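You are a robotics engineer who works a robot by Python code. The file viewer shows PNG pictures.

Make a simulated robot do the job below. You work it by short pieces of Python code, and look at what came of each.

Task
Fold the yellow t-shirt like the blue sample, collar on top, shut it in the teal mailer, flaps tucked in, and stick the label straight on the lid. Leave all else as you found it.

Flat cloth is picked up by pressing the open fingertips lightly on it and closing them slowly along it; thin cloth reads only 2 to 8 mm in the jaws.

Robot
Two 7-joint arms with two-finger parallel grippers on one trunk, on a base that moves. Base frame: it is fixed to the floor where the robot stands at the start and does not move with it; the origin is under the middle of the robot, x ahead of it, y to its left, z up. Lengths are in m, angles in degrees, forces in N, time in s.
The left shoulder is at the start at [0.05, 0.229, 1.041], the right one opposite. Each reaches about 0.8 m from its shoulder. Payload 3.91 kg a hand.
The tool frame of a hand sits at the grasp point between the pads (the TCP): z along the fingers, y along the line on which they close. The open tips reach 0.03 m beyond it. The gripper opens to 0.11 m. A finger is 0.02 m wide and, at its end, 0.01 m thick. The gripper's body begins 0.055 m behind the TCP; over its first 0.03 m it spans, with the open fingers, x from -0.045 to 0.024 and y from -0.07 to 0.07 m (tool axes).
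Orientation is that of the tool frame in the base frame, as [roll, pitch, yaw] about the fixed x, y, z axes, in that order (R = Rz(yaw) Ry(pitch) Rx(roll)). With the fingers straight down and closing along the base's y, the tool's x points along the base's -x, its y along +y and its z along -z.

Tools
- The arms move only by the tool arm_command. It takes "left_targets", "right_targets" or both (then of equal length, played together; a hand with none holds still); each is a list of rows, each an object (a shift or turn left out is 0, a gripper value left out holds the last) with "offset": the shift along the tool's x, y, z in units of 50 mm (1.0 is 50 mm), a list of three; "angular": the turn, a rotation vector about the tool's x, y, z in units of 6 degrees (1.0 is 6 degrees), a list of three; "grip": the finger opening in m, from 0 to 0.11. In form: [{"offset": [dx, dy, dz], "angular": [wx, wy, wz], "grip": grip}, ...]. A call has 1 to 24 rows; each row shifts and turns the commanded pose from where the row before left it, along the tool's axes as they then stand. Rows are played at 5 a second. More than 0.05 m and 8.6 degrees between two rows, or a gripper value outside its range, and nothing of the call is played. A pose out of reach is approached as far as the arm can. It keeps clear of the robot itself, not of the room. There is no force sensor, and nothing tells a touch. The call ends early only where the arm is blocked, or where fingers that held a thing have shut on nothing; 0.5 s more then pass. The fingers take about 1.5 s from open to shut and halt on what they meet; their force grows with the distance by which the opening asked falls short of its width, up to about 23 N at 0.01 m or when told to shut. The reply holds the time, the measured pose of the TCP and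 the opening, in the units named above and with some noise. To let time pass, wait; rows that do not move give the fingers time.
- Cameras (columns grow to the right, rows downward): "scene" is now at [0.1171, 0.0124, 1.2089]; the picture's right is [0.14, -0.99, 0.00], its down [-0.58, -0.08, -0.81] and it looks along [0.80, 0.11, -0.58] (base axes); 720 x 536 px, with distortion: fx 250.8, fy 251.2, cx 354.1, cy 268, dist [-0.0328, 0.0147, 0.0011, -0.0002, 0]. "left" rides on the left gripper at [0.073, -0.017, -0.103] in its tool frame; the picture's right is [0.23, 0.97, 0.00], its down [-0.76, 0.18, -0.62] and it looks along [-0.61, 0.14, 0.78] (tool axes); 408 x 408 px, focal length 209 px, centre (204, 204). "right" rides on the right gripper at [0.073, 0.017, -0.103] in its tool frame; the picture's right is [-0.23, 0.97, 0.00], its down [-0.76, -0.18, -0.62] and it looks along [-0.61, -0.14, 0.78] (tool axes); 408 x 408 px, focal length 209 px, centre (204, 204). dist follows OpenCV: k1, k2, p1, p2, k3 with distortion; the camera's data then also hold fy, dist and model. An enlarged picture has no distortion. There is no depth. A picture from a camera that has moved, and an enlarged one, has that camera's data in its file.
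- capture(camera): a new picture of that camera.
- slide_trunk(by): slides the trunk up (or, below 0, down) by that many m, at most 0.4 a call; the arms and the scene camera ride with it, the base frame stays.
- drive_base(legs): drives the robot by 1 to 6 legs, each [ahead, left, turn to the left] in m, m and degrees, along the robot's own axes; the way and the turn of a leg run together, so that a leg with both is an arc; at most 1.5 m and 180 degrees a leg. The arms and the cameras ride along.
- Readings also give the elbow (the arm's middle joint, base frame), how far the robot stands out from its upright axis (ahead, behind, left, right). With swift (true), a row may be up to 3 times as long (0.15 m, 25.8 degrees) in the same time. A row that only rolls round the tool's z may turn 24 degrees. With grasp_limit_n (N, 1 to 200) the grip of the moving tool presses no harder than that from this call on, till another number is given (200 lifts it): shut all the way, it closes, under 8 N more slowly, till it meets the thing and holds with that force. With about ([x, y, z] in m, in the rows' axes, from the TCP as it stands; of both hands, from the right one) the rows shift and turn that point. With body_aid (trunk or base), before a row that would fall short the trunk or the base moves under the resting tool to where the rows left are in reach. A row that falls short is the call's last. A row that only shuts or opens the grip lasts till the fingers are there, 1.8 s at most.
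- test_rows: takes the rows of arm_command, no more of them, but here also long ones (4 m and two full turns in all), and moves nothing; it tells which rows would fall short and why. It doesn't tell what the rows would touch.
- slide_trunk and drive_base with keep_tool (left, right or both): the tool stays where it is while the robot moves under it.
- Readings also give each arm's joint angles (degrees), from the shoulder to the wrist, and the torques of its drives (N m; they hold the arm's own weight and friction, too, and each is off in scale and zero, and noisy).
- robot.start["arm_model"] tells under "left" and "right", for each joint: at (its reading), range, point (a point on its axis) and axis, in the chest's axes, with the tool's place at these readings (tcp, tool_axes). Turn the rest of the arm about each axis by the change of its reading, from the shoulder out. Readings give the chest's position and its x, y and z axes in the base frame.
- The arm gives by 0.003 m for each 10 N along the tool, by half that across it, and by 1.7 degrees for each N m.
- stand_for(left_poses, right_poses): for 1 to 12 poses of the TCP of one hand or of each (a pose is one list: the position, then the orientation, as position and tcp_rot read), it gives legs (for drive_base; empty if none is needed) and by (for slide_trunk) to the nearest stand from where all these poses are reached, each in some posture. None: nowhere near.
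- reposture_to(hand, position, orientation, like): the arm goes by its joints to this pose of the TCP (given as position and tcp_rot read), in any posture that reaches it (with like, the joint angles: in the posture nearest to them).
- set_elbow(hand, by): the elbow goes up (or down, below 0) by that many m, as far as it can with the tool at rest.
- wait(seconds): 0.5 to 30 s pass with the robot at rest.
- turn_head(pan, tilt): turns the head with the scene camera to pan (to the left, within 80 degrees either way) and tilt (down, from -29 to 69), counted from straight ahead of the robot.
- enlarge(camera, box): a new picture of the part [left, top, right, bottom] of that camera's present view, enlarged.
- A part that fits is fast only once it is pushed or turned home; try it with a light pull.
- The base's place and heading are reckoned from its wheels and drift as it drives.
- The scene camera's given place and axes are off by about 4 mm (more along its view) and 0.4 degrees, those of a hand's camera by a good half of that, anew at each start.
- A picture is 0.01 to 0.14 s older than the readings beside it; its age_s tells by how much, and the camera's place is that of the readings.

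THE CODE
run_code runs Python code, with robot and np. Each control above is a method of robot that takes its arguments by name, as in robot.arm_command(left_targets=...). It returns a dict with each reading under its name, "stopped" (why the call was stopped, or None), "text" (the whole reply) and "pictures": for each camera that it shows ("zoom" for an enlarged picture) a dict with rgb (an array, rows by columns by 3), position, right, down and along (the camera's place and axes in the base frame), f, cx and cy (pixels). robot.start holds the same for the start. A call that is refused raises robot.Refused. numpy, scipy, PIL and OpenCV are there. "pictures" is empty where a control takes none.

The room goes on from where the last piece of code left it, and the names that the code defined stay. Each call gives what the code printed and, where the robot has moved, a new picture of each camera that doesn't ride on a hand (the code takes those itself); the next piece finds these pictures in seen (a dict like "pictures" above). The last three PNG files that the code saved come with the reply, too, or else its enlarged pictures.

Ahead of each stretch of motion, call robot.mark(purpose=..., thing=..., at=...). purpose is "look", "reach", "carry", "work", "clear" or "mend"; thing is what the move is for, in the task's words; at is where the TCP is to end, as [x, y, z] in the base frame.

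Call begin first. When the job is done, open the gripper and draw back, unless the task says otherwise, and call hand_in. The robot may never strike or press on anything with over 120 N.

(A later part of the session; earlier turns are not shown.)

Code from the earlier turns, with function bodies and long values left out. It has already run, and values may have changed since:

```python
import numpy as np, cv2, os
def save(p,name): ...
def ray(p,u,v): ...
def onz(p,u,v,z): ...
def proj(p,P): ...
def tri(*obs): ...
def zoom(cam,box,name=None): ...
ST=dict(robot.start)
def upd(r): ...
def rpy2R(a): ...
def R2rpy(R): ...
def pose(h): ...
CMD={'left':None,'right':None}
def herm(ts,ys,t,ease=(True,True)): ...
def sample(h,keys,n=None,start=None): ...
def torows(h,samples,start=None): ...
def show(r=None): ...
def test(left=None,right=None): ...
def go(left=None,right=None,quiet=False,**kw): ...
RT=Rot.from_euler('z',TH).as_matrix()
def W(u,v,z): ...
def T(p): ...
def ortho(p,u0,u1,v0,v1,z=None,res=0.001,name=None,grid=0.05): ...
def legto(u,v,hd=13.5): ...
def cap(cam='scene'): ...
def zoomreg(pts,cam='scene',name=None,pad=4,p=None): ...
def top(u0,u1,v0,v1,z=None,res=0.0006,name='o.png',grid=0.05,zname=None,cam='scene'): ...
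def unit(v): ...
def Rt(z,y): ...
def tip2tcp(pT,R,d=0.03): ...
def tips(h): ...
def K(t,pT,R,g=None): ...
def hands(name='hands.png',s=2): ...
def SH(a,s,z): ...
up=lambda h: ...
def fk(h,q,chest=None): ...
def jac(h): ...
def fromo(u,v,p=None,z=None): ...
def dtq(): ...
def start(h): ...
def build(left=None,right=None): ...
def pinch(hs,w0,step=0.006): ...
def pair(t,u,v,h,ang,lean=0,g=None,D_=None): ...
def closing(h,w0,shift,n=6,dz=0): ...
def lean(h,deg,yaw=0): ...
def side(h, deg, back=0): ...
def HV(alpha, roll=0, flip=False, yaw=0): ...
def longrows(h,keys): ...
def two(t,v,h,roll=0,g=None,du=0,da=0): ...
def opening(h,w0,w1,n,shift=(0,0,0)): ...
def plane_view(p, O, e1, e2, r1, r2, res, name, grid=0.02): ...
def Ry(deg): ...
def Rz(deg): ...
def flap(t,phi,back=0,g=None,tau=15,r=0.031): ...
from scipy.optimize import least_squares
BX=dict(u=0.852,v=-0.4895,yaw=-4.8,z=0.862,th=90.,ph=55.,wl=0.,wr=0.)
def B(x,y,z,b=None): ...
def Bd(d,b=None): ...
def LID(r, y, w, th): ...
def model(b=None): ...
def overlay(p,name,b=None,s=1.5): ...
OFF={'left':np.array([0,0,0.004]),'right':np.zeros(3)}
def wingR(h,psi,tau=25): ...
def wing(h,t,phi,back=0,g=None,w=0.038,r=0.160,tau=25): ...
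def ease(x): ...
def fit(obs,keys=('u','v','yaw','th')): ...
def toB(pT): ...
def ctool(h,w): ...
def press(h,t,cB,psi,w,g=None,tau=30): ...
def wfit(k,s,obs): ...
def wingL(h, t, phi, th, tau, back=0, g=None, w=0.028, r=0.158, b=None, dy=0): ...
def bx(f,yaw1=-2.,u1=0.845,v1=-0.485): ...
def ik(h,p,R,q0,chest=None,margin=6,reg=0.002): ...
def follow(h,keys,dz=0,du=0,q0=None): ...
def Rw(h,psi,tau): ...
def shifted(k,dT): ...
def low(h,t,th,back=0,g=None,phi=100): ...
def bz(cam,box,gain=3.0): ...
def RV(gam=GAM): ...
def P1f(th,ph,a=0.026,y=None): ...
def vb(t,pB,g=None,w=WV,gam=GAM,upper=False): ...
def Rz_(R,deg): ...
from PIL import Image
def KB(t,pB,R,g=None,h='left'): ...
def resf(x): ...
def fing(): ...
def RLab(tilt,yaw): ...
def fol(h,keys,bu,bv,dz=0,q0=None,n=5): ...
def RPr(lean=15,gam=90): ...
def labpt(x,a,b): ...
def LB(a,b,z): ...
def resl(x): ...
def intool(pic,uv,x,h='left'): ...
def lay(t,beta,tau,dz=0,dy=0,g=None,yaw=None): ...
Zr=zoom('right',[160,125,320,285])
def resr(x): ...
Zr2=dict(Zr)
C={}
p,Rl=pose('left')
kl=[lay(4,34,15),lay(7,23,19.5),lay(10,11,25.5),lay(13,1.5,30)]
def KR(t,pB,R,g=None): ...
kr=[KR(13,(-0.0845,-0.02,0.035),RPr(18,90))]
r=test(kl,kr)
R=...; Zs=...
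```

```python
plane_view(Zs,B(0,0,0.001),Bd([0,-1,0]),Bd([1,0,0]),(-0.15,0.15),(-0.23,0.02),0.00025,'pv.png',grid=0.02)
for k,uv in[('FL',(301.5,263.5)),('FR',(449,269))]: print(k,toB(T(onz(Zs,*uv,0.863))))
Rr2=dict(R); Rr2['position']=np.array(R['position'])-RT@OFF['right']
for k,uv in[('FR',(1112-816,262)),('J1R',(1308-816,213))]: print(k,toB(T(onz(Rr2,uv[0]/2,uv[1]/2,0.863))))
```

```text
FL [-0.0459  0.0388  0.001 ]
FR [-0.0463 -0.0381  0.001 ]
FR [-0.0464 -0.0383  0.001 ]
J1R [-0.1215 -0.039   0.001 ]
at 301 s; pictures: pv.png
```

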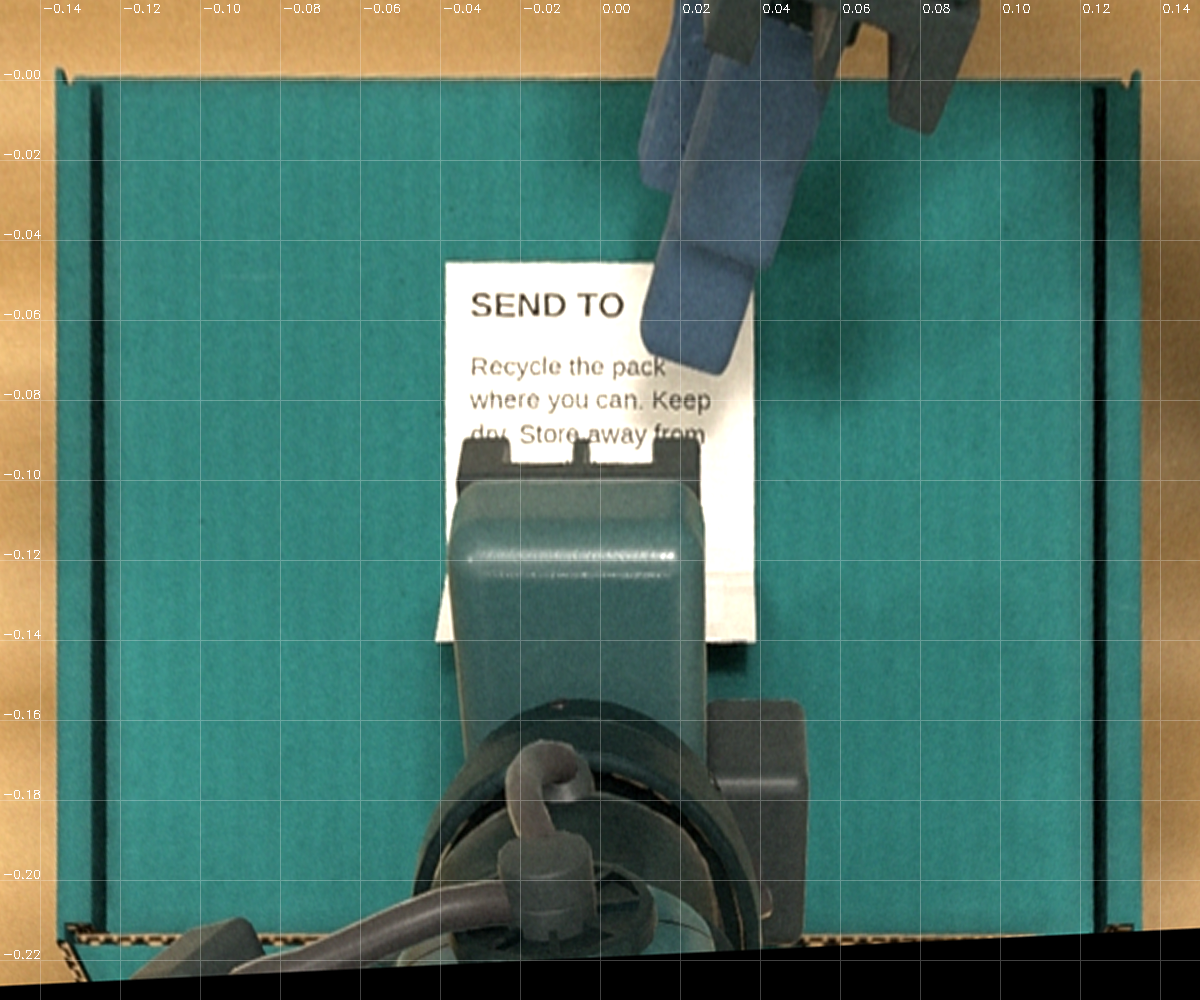

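```python
RQ=RPr(10,90)
robot.mark(purpose='work',thing='label, pressed onto the lid',at=[float(x) for x in KR(0,(-0.084,0.0,0.0),RQ)[1]])
tq0=np.array(ST['right_joint torques'])
go(right=[KR(4,(-0.084,0.0,0.010),RQ),KR(8,(-0.084,0.001,-0.0005),RQ)],quiet=True)
print(toB(tips('right')-OFF['right']),tq0,ST['right_joint torques'])
L,R=hands()
Zs=zoomreg([RT@B(x,y,z) for x in(0.01,-0.23) for y in(0.145,-0.145) for z in(-0.03,0.03)],name='z.png')
```

```text
right err mm [-0.1  0.2  2.6] deg 0.1 w 0.0279
[-0.084   0.0012  0.0021] [14.77 -0.92  5.69  2.13  0.14  0.3  -0.03] [13.52, -1.66, 3.92, 1.22, 0.0, 0.26, -0.06]
at 303 s; pictures: scene, hands.png, z.png
```

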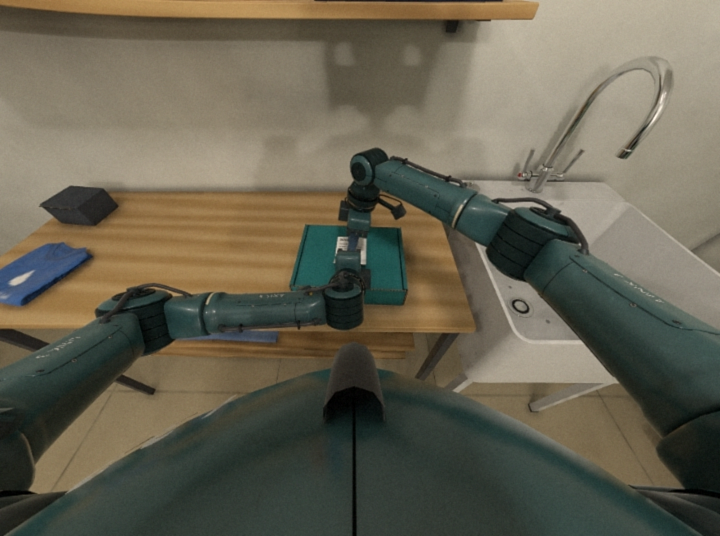

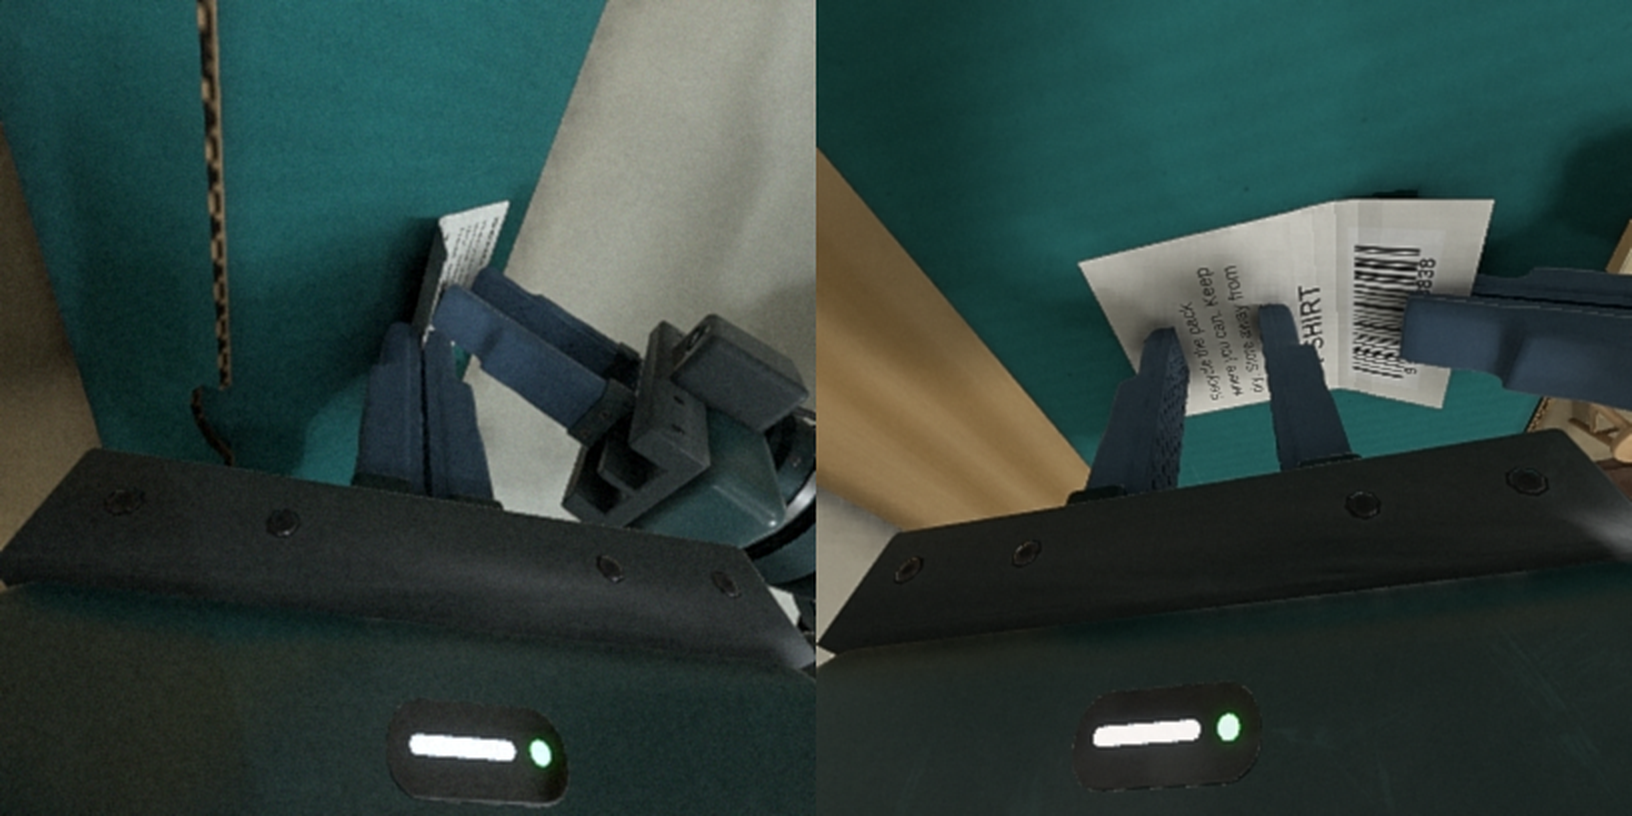

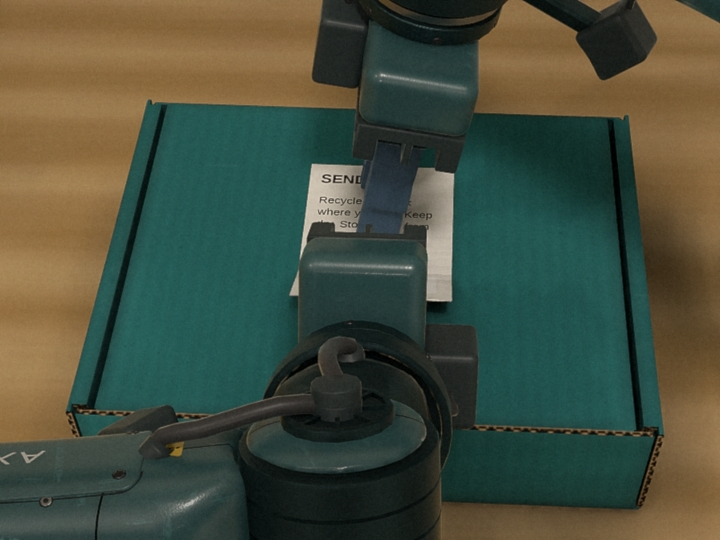

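```python
p,Rl=CMD['left']; yv=Rl[:,1]; back=RT@Bd([-1,0,0])
robot.mark(purpose='clear',thing='label',at=[float(x) for x in p+back*0.06+up(0.025)])
kl=[(1,p+yv*0.0015,Rl),(2,p+yv*0.0035,Rl,0.014),(4,p+yv*0.0042,Rl),(8,p+yv*0.0042+back*0.028+up(0.005),Rl),(11,p+back*0.06+up(0.025),Rl)]
go(left=kl,quiet=True)
L,R=hands()
Zs=zoomreg([RT@B(x,y,z) for x in(0.01,-0.23) for y in(0.145,-0.145) for z in(-0.03,0.03)],name='z.png')
```

```text
left err mm [-0.3 -0.   0. ] deg 0.3 w 0.0141
at 305 s; pictures: scene, hands.png, z.png
```

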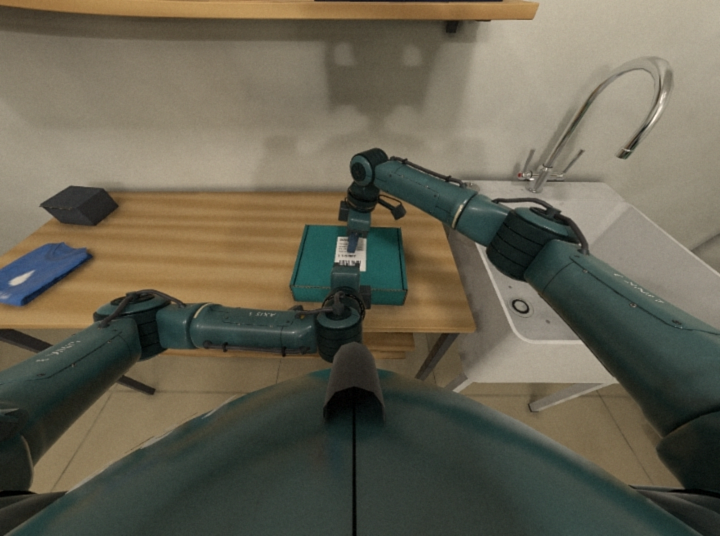

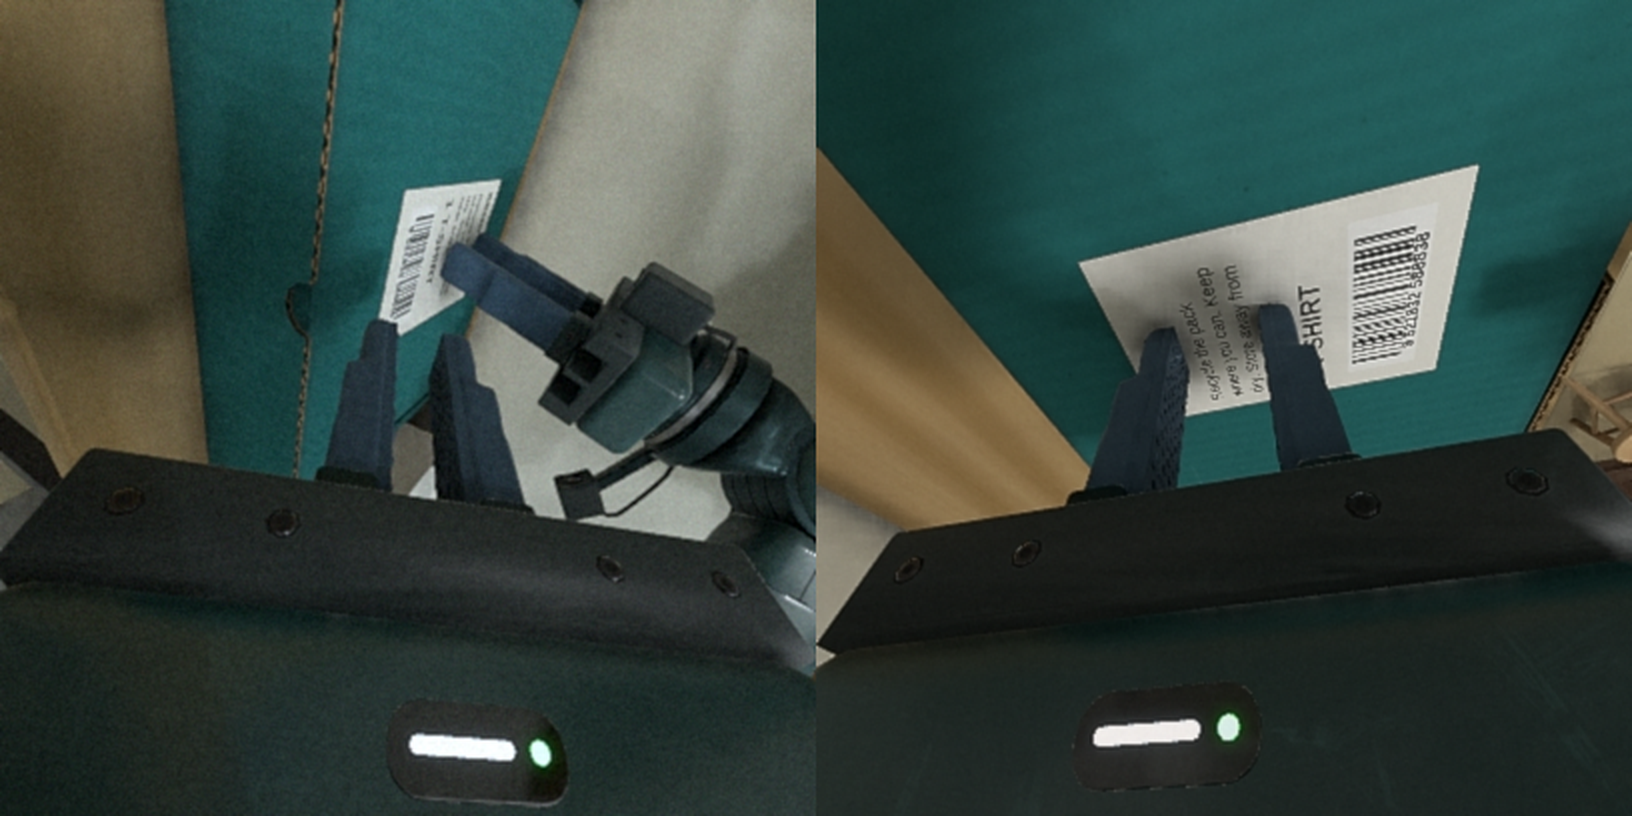

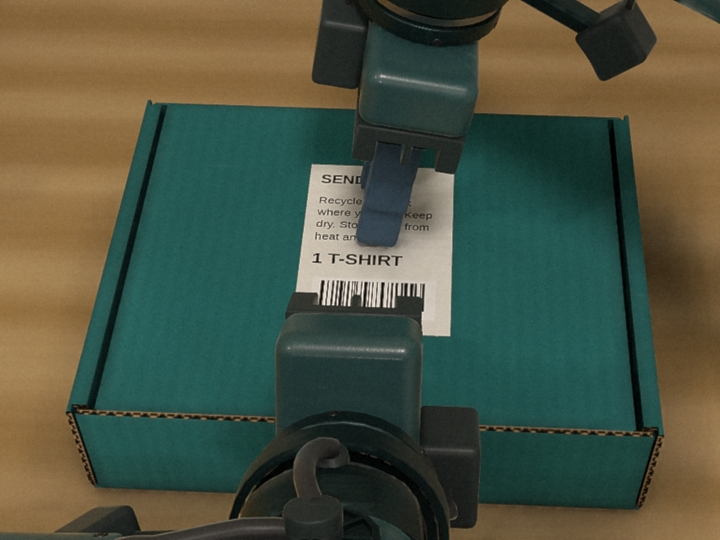

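```python
robot.mark(purpose='work',thing='label, pressed onto the lid',at=[float(x) for x in KR(0,(-0.141,0.001,-0.002),RQ)[1]])
kl=[K(3,B(-0.205,0.03,0.075),RLab(31,BX['yaw'])),K(12,B(-0.16,0.28,0.16),RLab(35,0),0.08)]
kr=[KR(2,(-0.082,0.001,0.009),RQ),KR(5,(-0.066,0.001,0.008),RQ,0.0),KR(9,(-0.065,0.001,-0.0015),RQ),KR(12,(-0.065,0.001,-0.0015),RQ)]
r=test(kl,kr)
go(kl,kr,quiet=True); print(toB(tips('right')-OFF['right']),ST['right_joint torques'])
Zs=zoomreg([RT@B(x,y,z) for x in(0.01,-0.23) for y in(0.145,-0.145) for z in(-0.064,0.03)],name='z.png')
```

```text
every row is in reach
left err mm [-0.4 -0.6  0.5] deg 0.4 w 0.0801
right err mm [-0.  -0.   3.6] deg 0.3 w 0.0
[-0.065   0.0009  0.0021] [13.42, -1.35, 3.25, 1.74, 0.01, 0.28, 0.01]
at 308 s; pictures: scene, z.png
```

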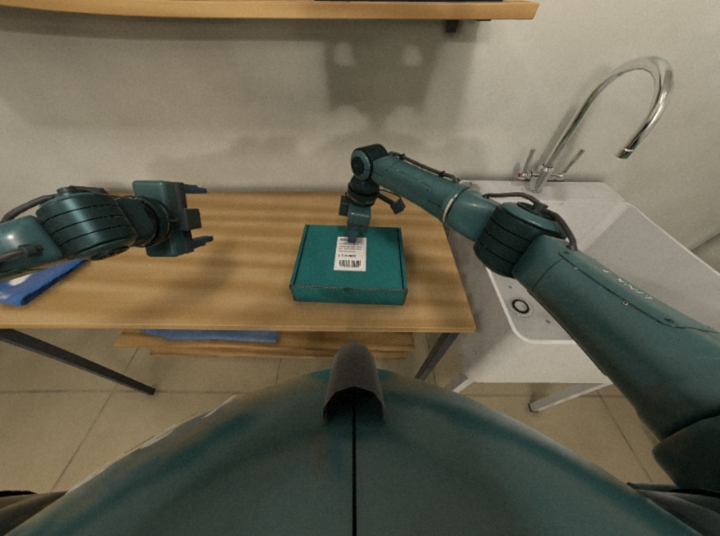

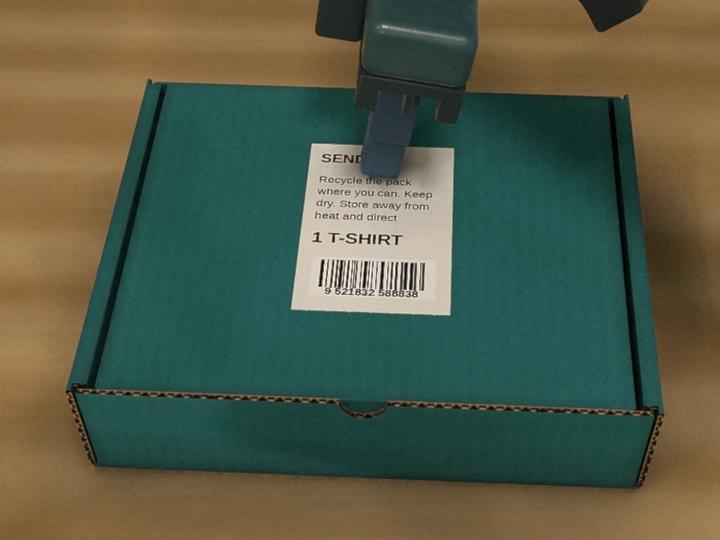

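```python
go(right=[KR(2,(-0.067,0.001,0.008),RQ),KR(4,(-0.101,0.001,0.008),RQ),KR(8,(-0.103,0.001,-0.0025),RQ),KR(11,(-0.103,0.001,-0.0025),RQ)],quiet=True); print(toB(tips('right')-OFF['right']),ST['right_joint torques'])
go(right=[KR(2,(-0.105,0.001,0.008),RQ),KR(4,(-0.139,0.001,0.007),RQ),KR(8,(-0.141,0.001,-0.0033),RQ),KR(11,(-0.141,0.001,-0.0033),RQ)],quiet=True); print(toB(tips('right')-OFF['right']),ST['right_joint torques'])
Zs=zoomreg([RT@B(x,y,z) for x in(0.01,-0.23) for y in(0.145,-0.145) for z in(-0.064,0.03)],name='z.png')
L,R=hands()
```

```text
right err mm [-0.3 -0.4  3.3] deg 0.2 w 0.0
[-0.1033  0.0006  0.0008] [12.32, -1.11, 3.68, 1.48, 0.0, 0.19, 0.02]
right err mm [-0.4 -0.4  3.3] deg 0.2 w 0.0
[-0.1414  0.0007 -0.    ] [11.95, -0.94, 3.95, 1.44, 0.03, 0.2, -0.01]
at 313 s; pictures: scene, z.png, hands.png
```

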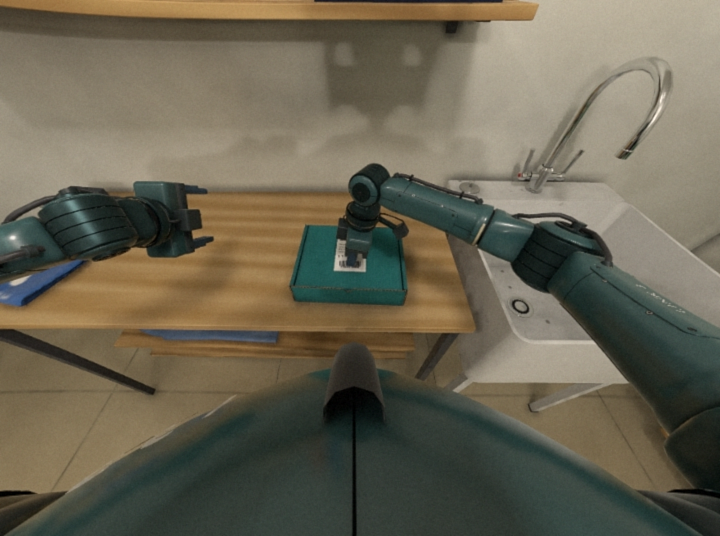

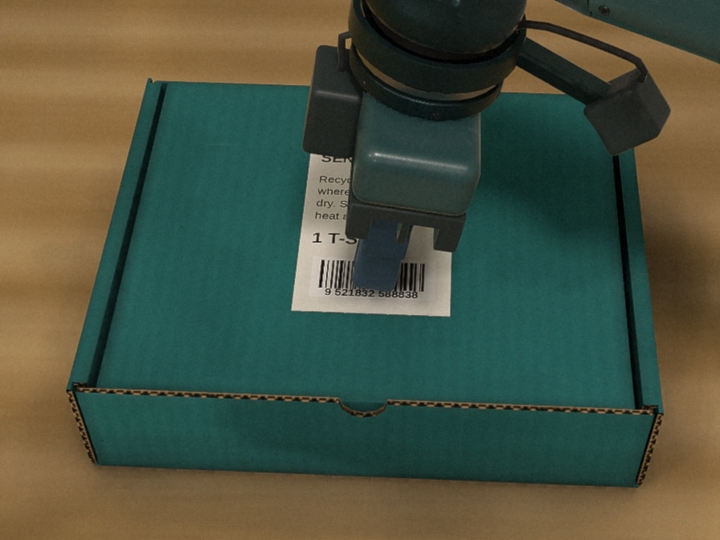

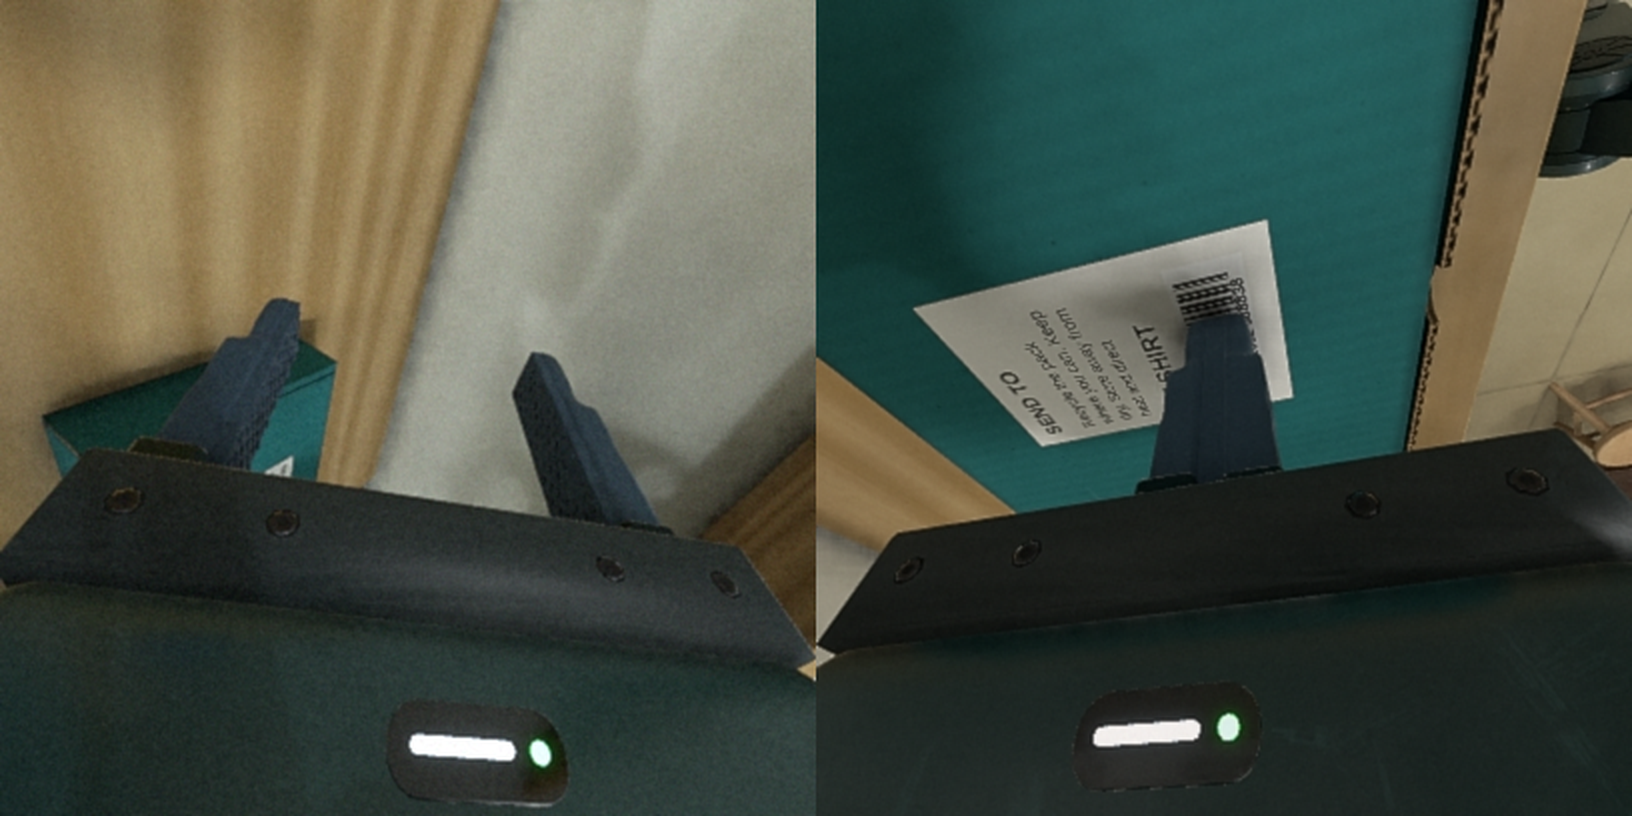

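```python
q=np.array(ST['right_joint angles']); tcp,Rr,pts,axs=fk('right',q); tip=tcp+Rr[:,2]*0.03
J=np.array([np.cross(unit(a),tip-p) for a,p in zip(axs,pts)]); print(np.round(J,3))
d=np.array([13.52,-1.66,3.92,1.22,0.0,0.26,-0.06])-tq0
print('Fz first press',-(J[:,2]@d)/(J[:,2]@J[:,2]), np.linalg.lstsq(J,-d,rcond=None)[0])
print(q,ST['right_joint torques'])
```

```text
[[ 0.311  0.075  0.464]
 [ 0.34  -0.481 -0.082]
 [ 0.116  0.164  0.316]
 [-0.264  0.171  0.122]
 [-0.207  0.068  0.018]
 [ 0.07   0.206  0.033]
 [ 0.    -0.    -0.   ]]
Fz first press 3.527320111521931 [-1.0425 -2.1397  4.8763]
[ 69.3  12.9 -77.3  73.7  73.2 -82.9 -29.3] [11.95, -0.94, 3.95, 1.44, 0.03, 0.2, -0.01]
at 313 s; pictures: none, as the robot has not moved
```

```python
go(right=[KR(3,(-0.141,0.001,-0.0063),RQ),KR(5,(-0.141,0.001,-0.0063),RQ)],quiet=True); print(toB(tips('right')-OFF['right']),ST['right_joint torques'])
zc=toB(tips('right')-OFF['right'])[2]
if zc>-0.0018:
    RQ2=RPr(10,88.4)
    go(right=[KR(3,(-0.139,0.001,0.008),RQ),KR(7,(-0.086,0.001,0.010),RQ2,0.028),KR(12,(-0.084,0.001,-0.0065),RQ2),KR(15,(-0.084,0.001,-0.0065),RQ2)],quiet=True); print(toB(tips('right')-OFF['right']),ST['right_joint torques'])
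Zs=zoomreg([RT@B(x,y,z) for x in(0.01,-0.23) for y in(0.145,-0.145) for z in(-0.064,0.03)],name='z.png')
```

```text
right err mm [-0.4 -0.4  6.2] deg 0.3 w 0.0
[-0.1414  0.0007 -0.0001] [9.87, -1.05, 2.55, 0.65, -0.13, 0.27, -0.02]
right err mm [-0.3 -0.6  7.8] deg 0.2 w 0.0281
[-0.0844  0.0004  0.0013] [9.9, -1.41, 1.84, 0.8, -0.14, 0.29, -0.04]
at 317 s; pictures: scene, z.png
```

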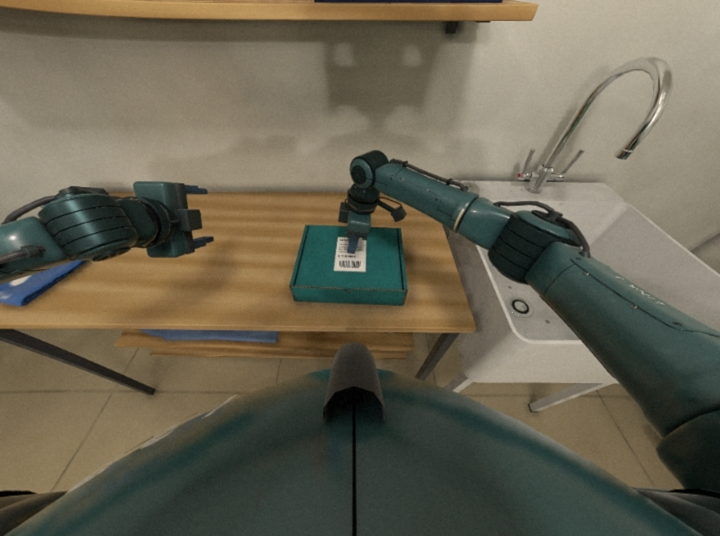

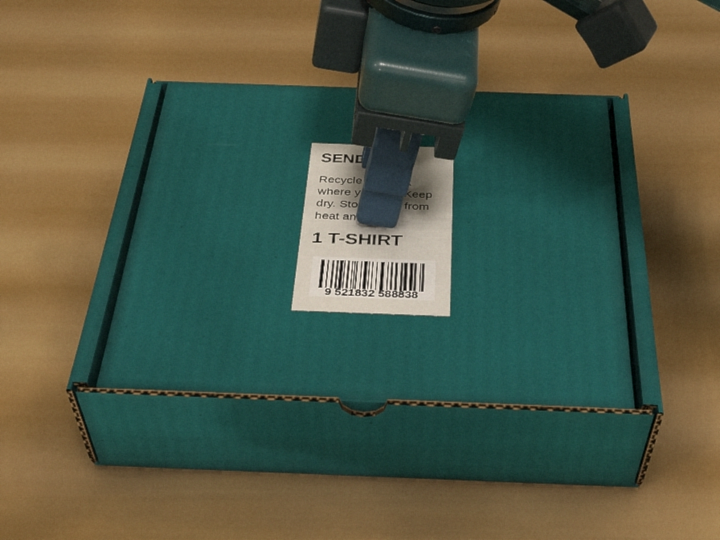

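```python
kr=[KR(3,(-0.085,-0.001,0.022),RQ2),KR(13,(-0.19,-0.18,0.16),RPr(18,80),0.08)]
robot.mark(purpose='clear',thing='teal mailer with its label',at=[float(x) for x in kr[-1][1]])
r=test(None,kr)
if 'every row' in r['text']: go(right=kr)
Zf=zoomreg([RT@B(x,y,z) for x in(0.01,-0.23) for y in(0.145,-0.145) for z in(-0.064,0.02)]); Image.fromarray(Zf['rgb']).resize((1440,1080),Image.LANCZOS).save('z.png')
plane_view(Zf,B(0,0,0.0),Bd([0,-1,0]),Bd([1,0,0]),(-0.15,0.15),(-0.23,0.02),0.0003,'pv.png',grid=0.02)
L,R=hands()
```

```text
every row is in reach
right err mm [-0.  -0.4  0.2] deg 0.3 w 0.0799
t 319.9 stopped None
  left [ 0.6905 -0.0478  1.0393] [124.7, 0.1, 103.4] w 0.0801 q [62.1, 75.9, -67.4, 132.2, 32.9, -62.3, -22.7] el [0.3001, 0.0999, 1.145]
  right [ 0.7721 -0.5154  1.0506] [-170.0, 17.8, -79.0] w 0.0799 q [72.9, 53.1, -59.9, 113.4, 87.0, -88.5, -28.8] el [0.6368, -0.8391, 1.1328]
  base [0.2883, -0.4427, 13.7] chest [0.2911, -0.4427, 1.1819] out [0.53, 0.3, 0.59, 0.54]
at 320 s; pictures: scene, z.png, pv.png, hands.png
```

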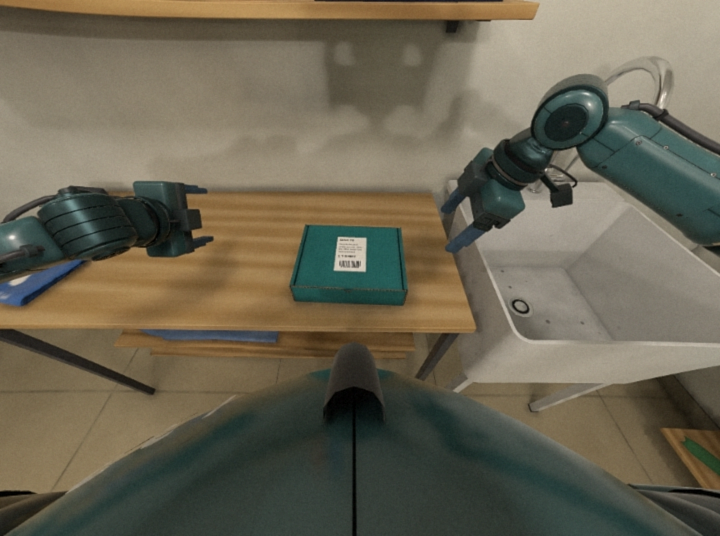

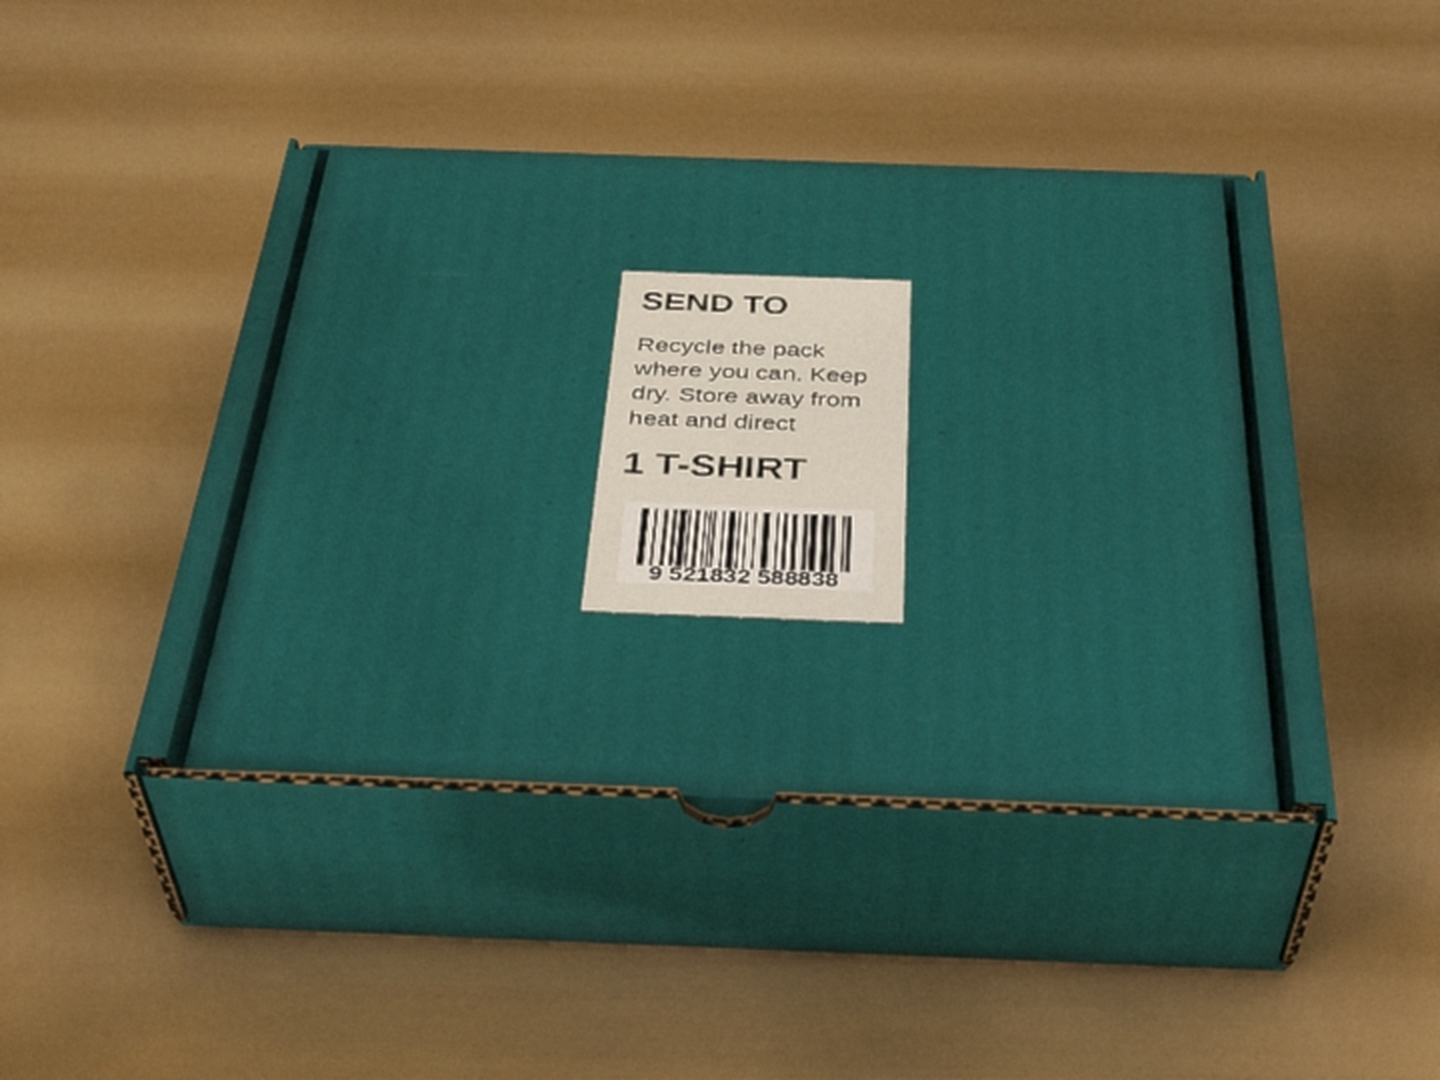

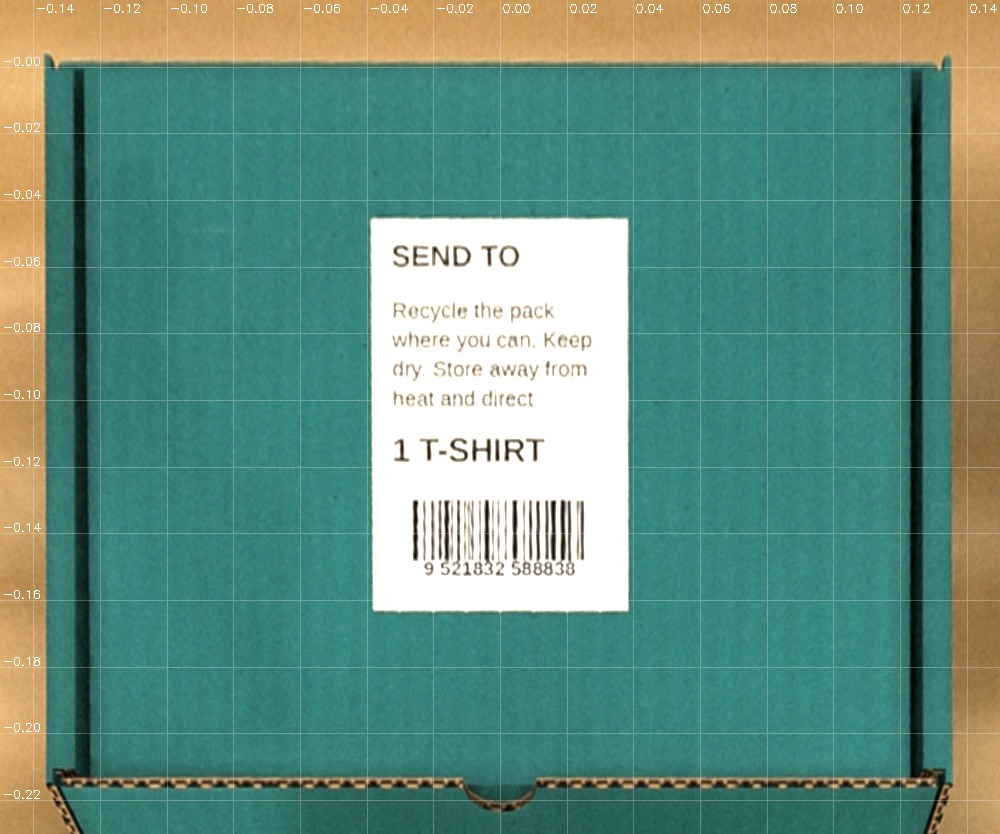

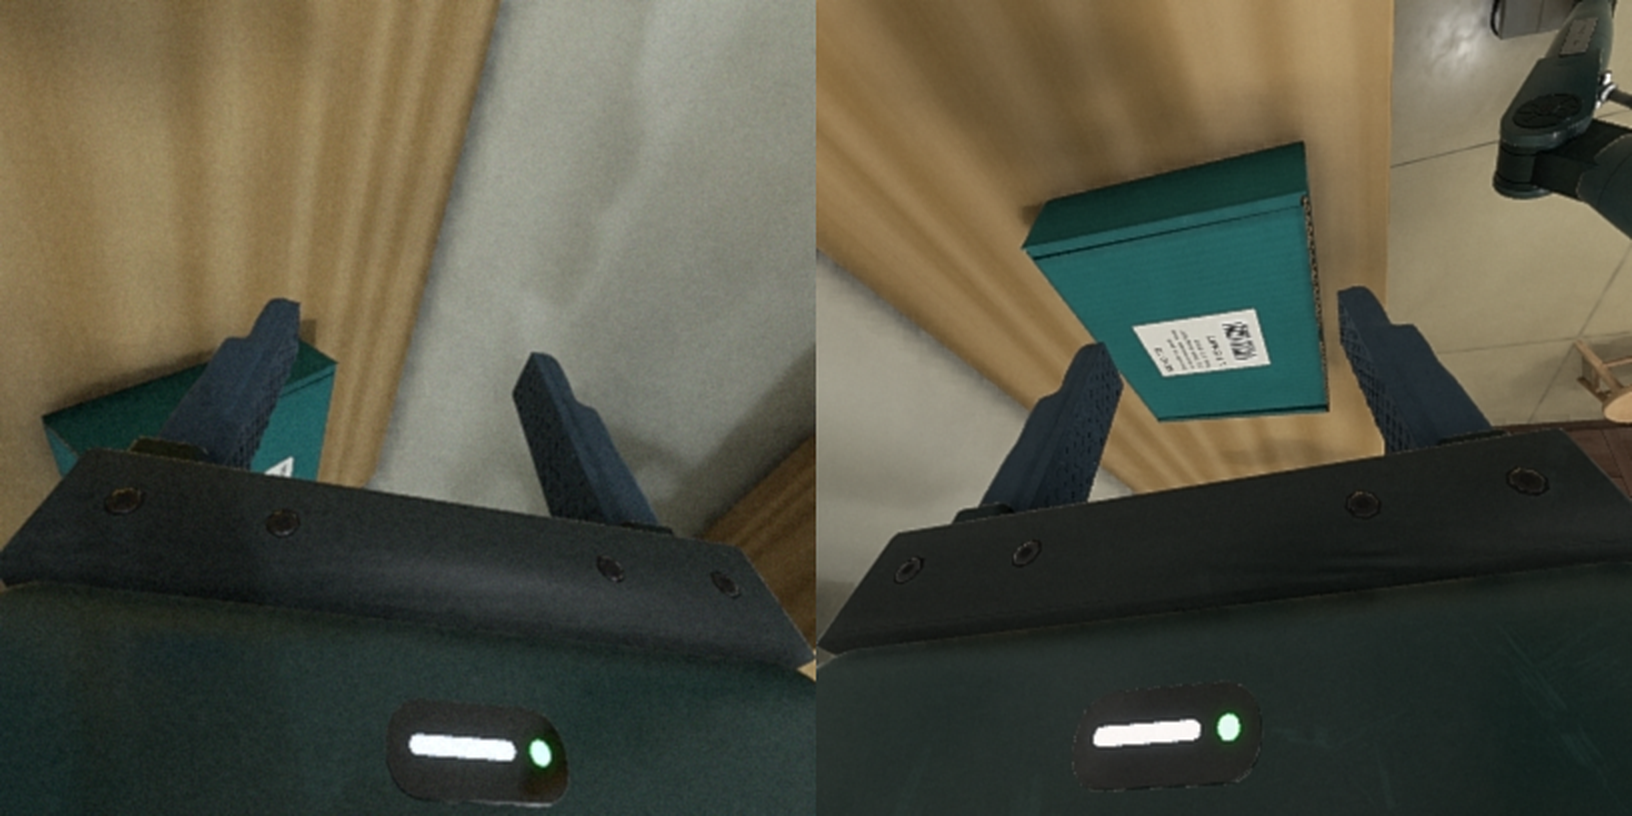

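```python
upd(robot.wait(seconds=3))
Zg=zoomreg([RT@B(x,y,z) for x in(0.01,-0.23) for y in(0.145,-0.145) for z in(-0.064,0.02)],name='z.png')
c={k:toB(T(onz(Zf,u/2,v/2,0.862))) for k,(u,v) in{'FL':(622,270),'FR':(911,280),'NL':(581,610),'NR':(903,623)}.items()}
print('centre',np.mean(list(c.values()),0)); d=c['FL']+c['FR']-c['NL']-c['NR']; print('skew',np.degrees(np.arctan2(d[1],d[0])))
print('mean abs diff',np.abs(cv2.GaussianBlur(Zg['rgb'],(9,9),0).astype(float)-cv2.GaussianBlur(Zf['rgb'],(9,9),0)).mean())
```

```text
centre [-0.1044 -0.0001  0.    ]
skew 0.2394804905761034
mean abs diff 0.7352117626886145
at 323 s; pictures: scene, z.png
```

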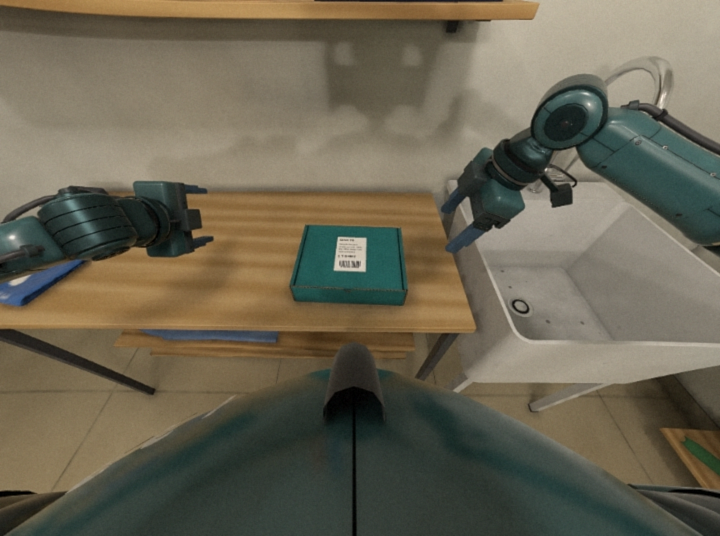

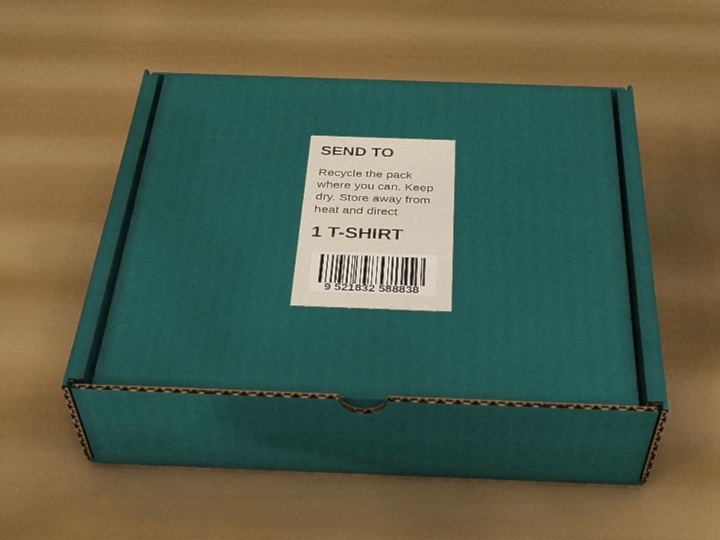

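Request:
hand_in()

```text
Handed in.
```

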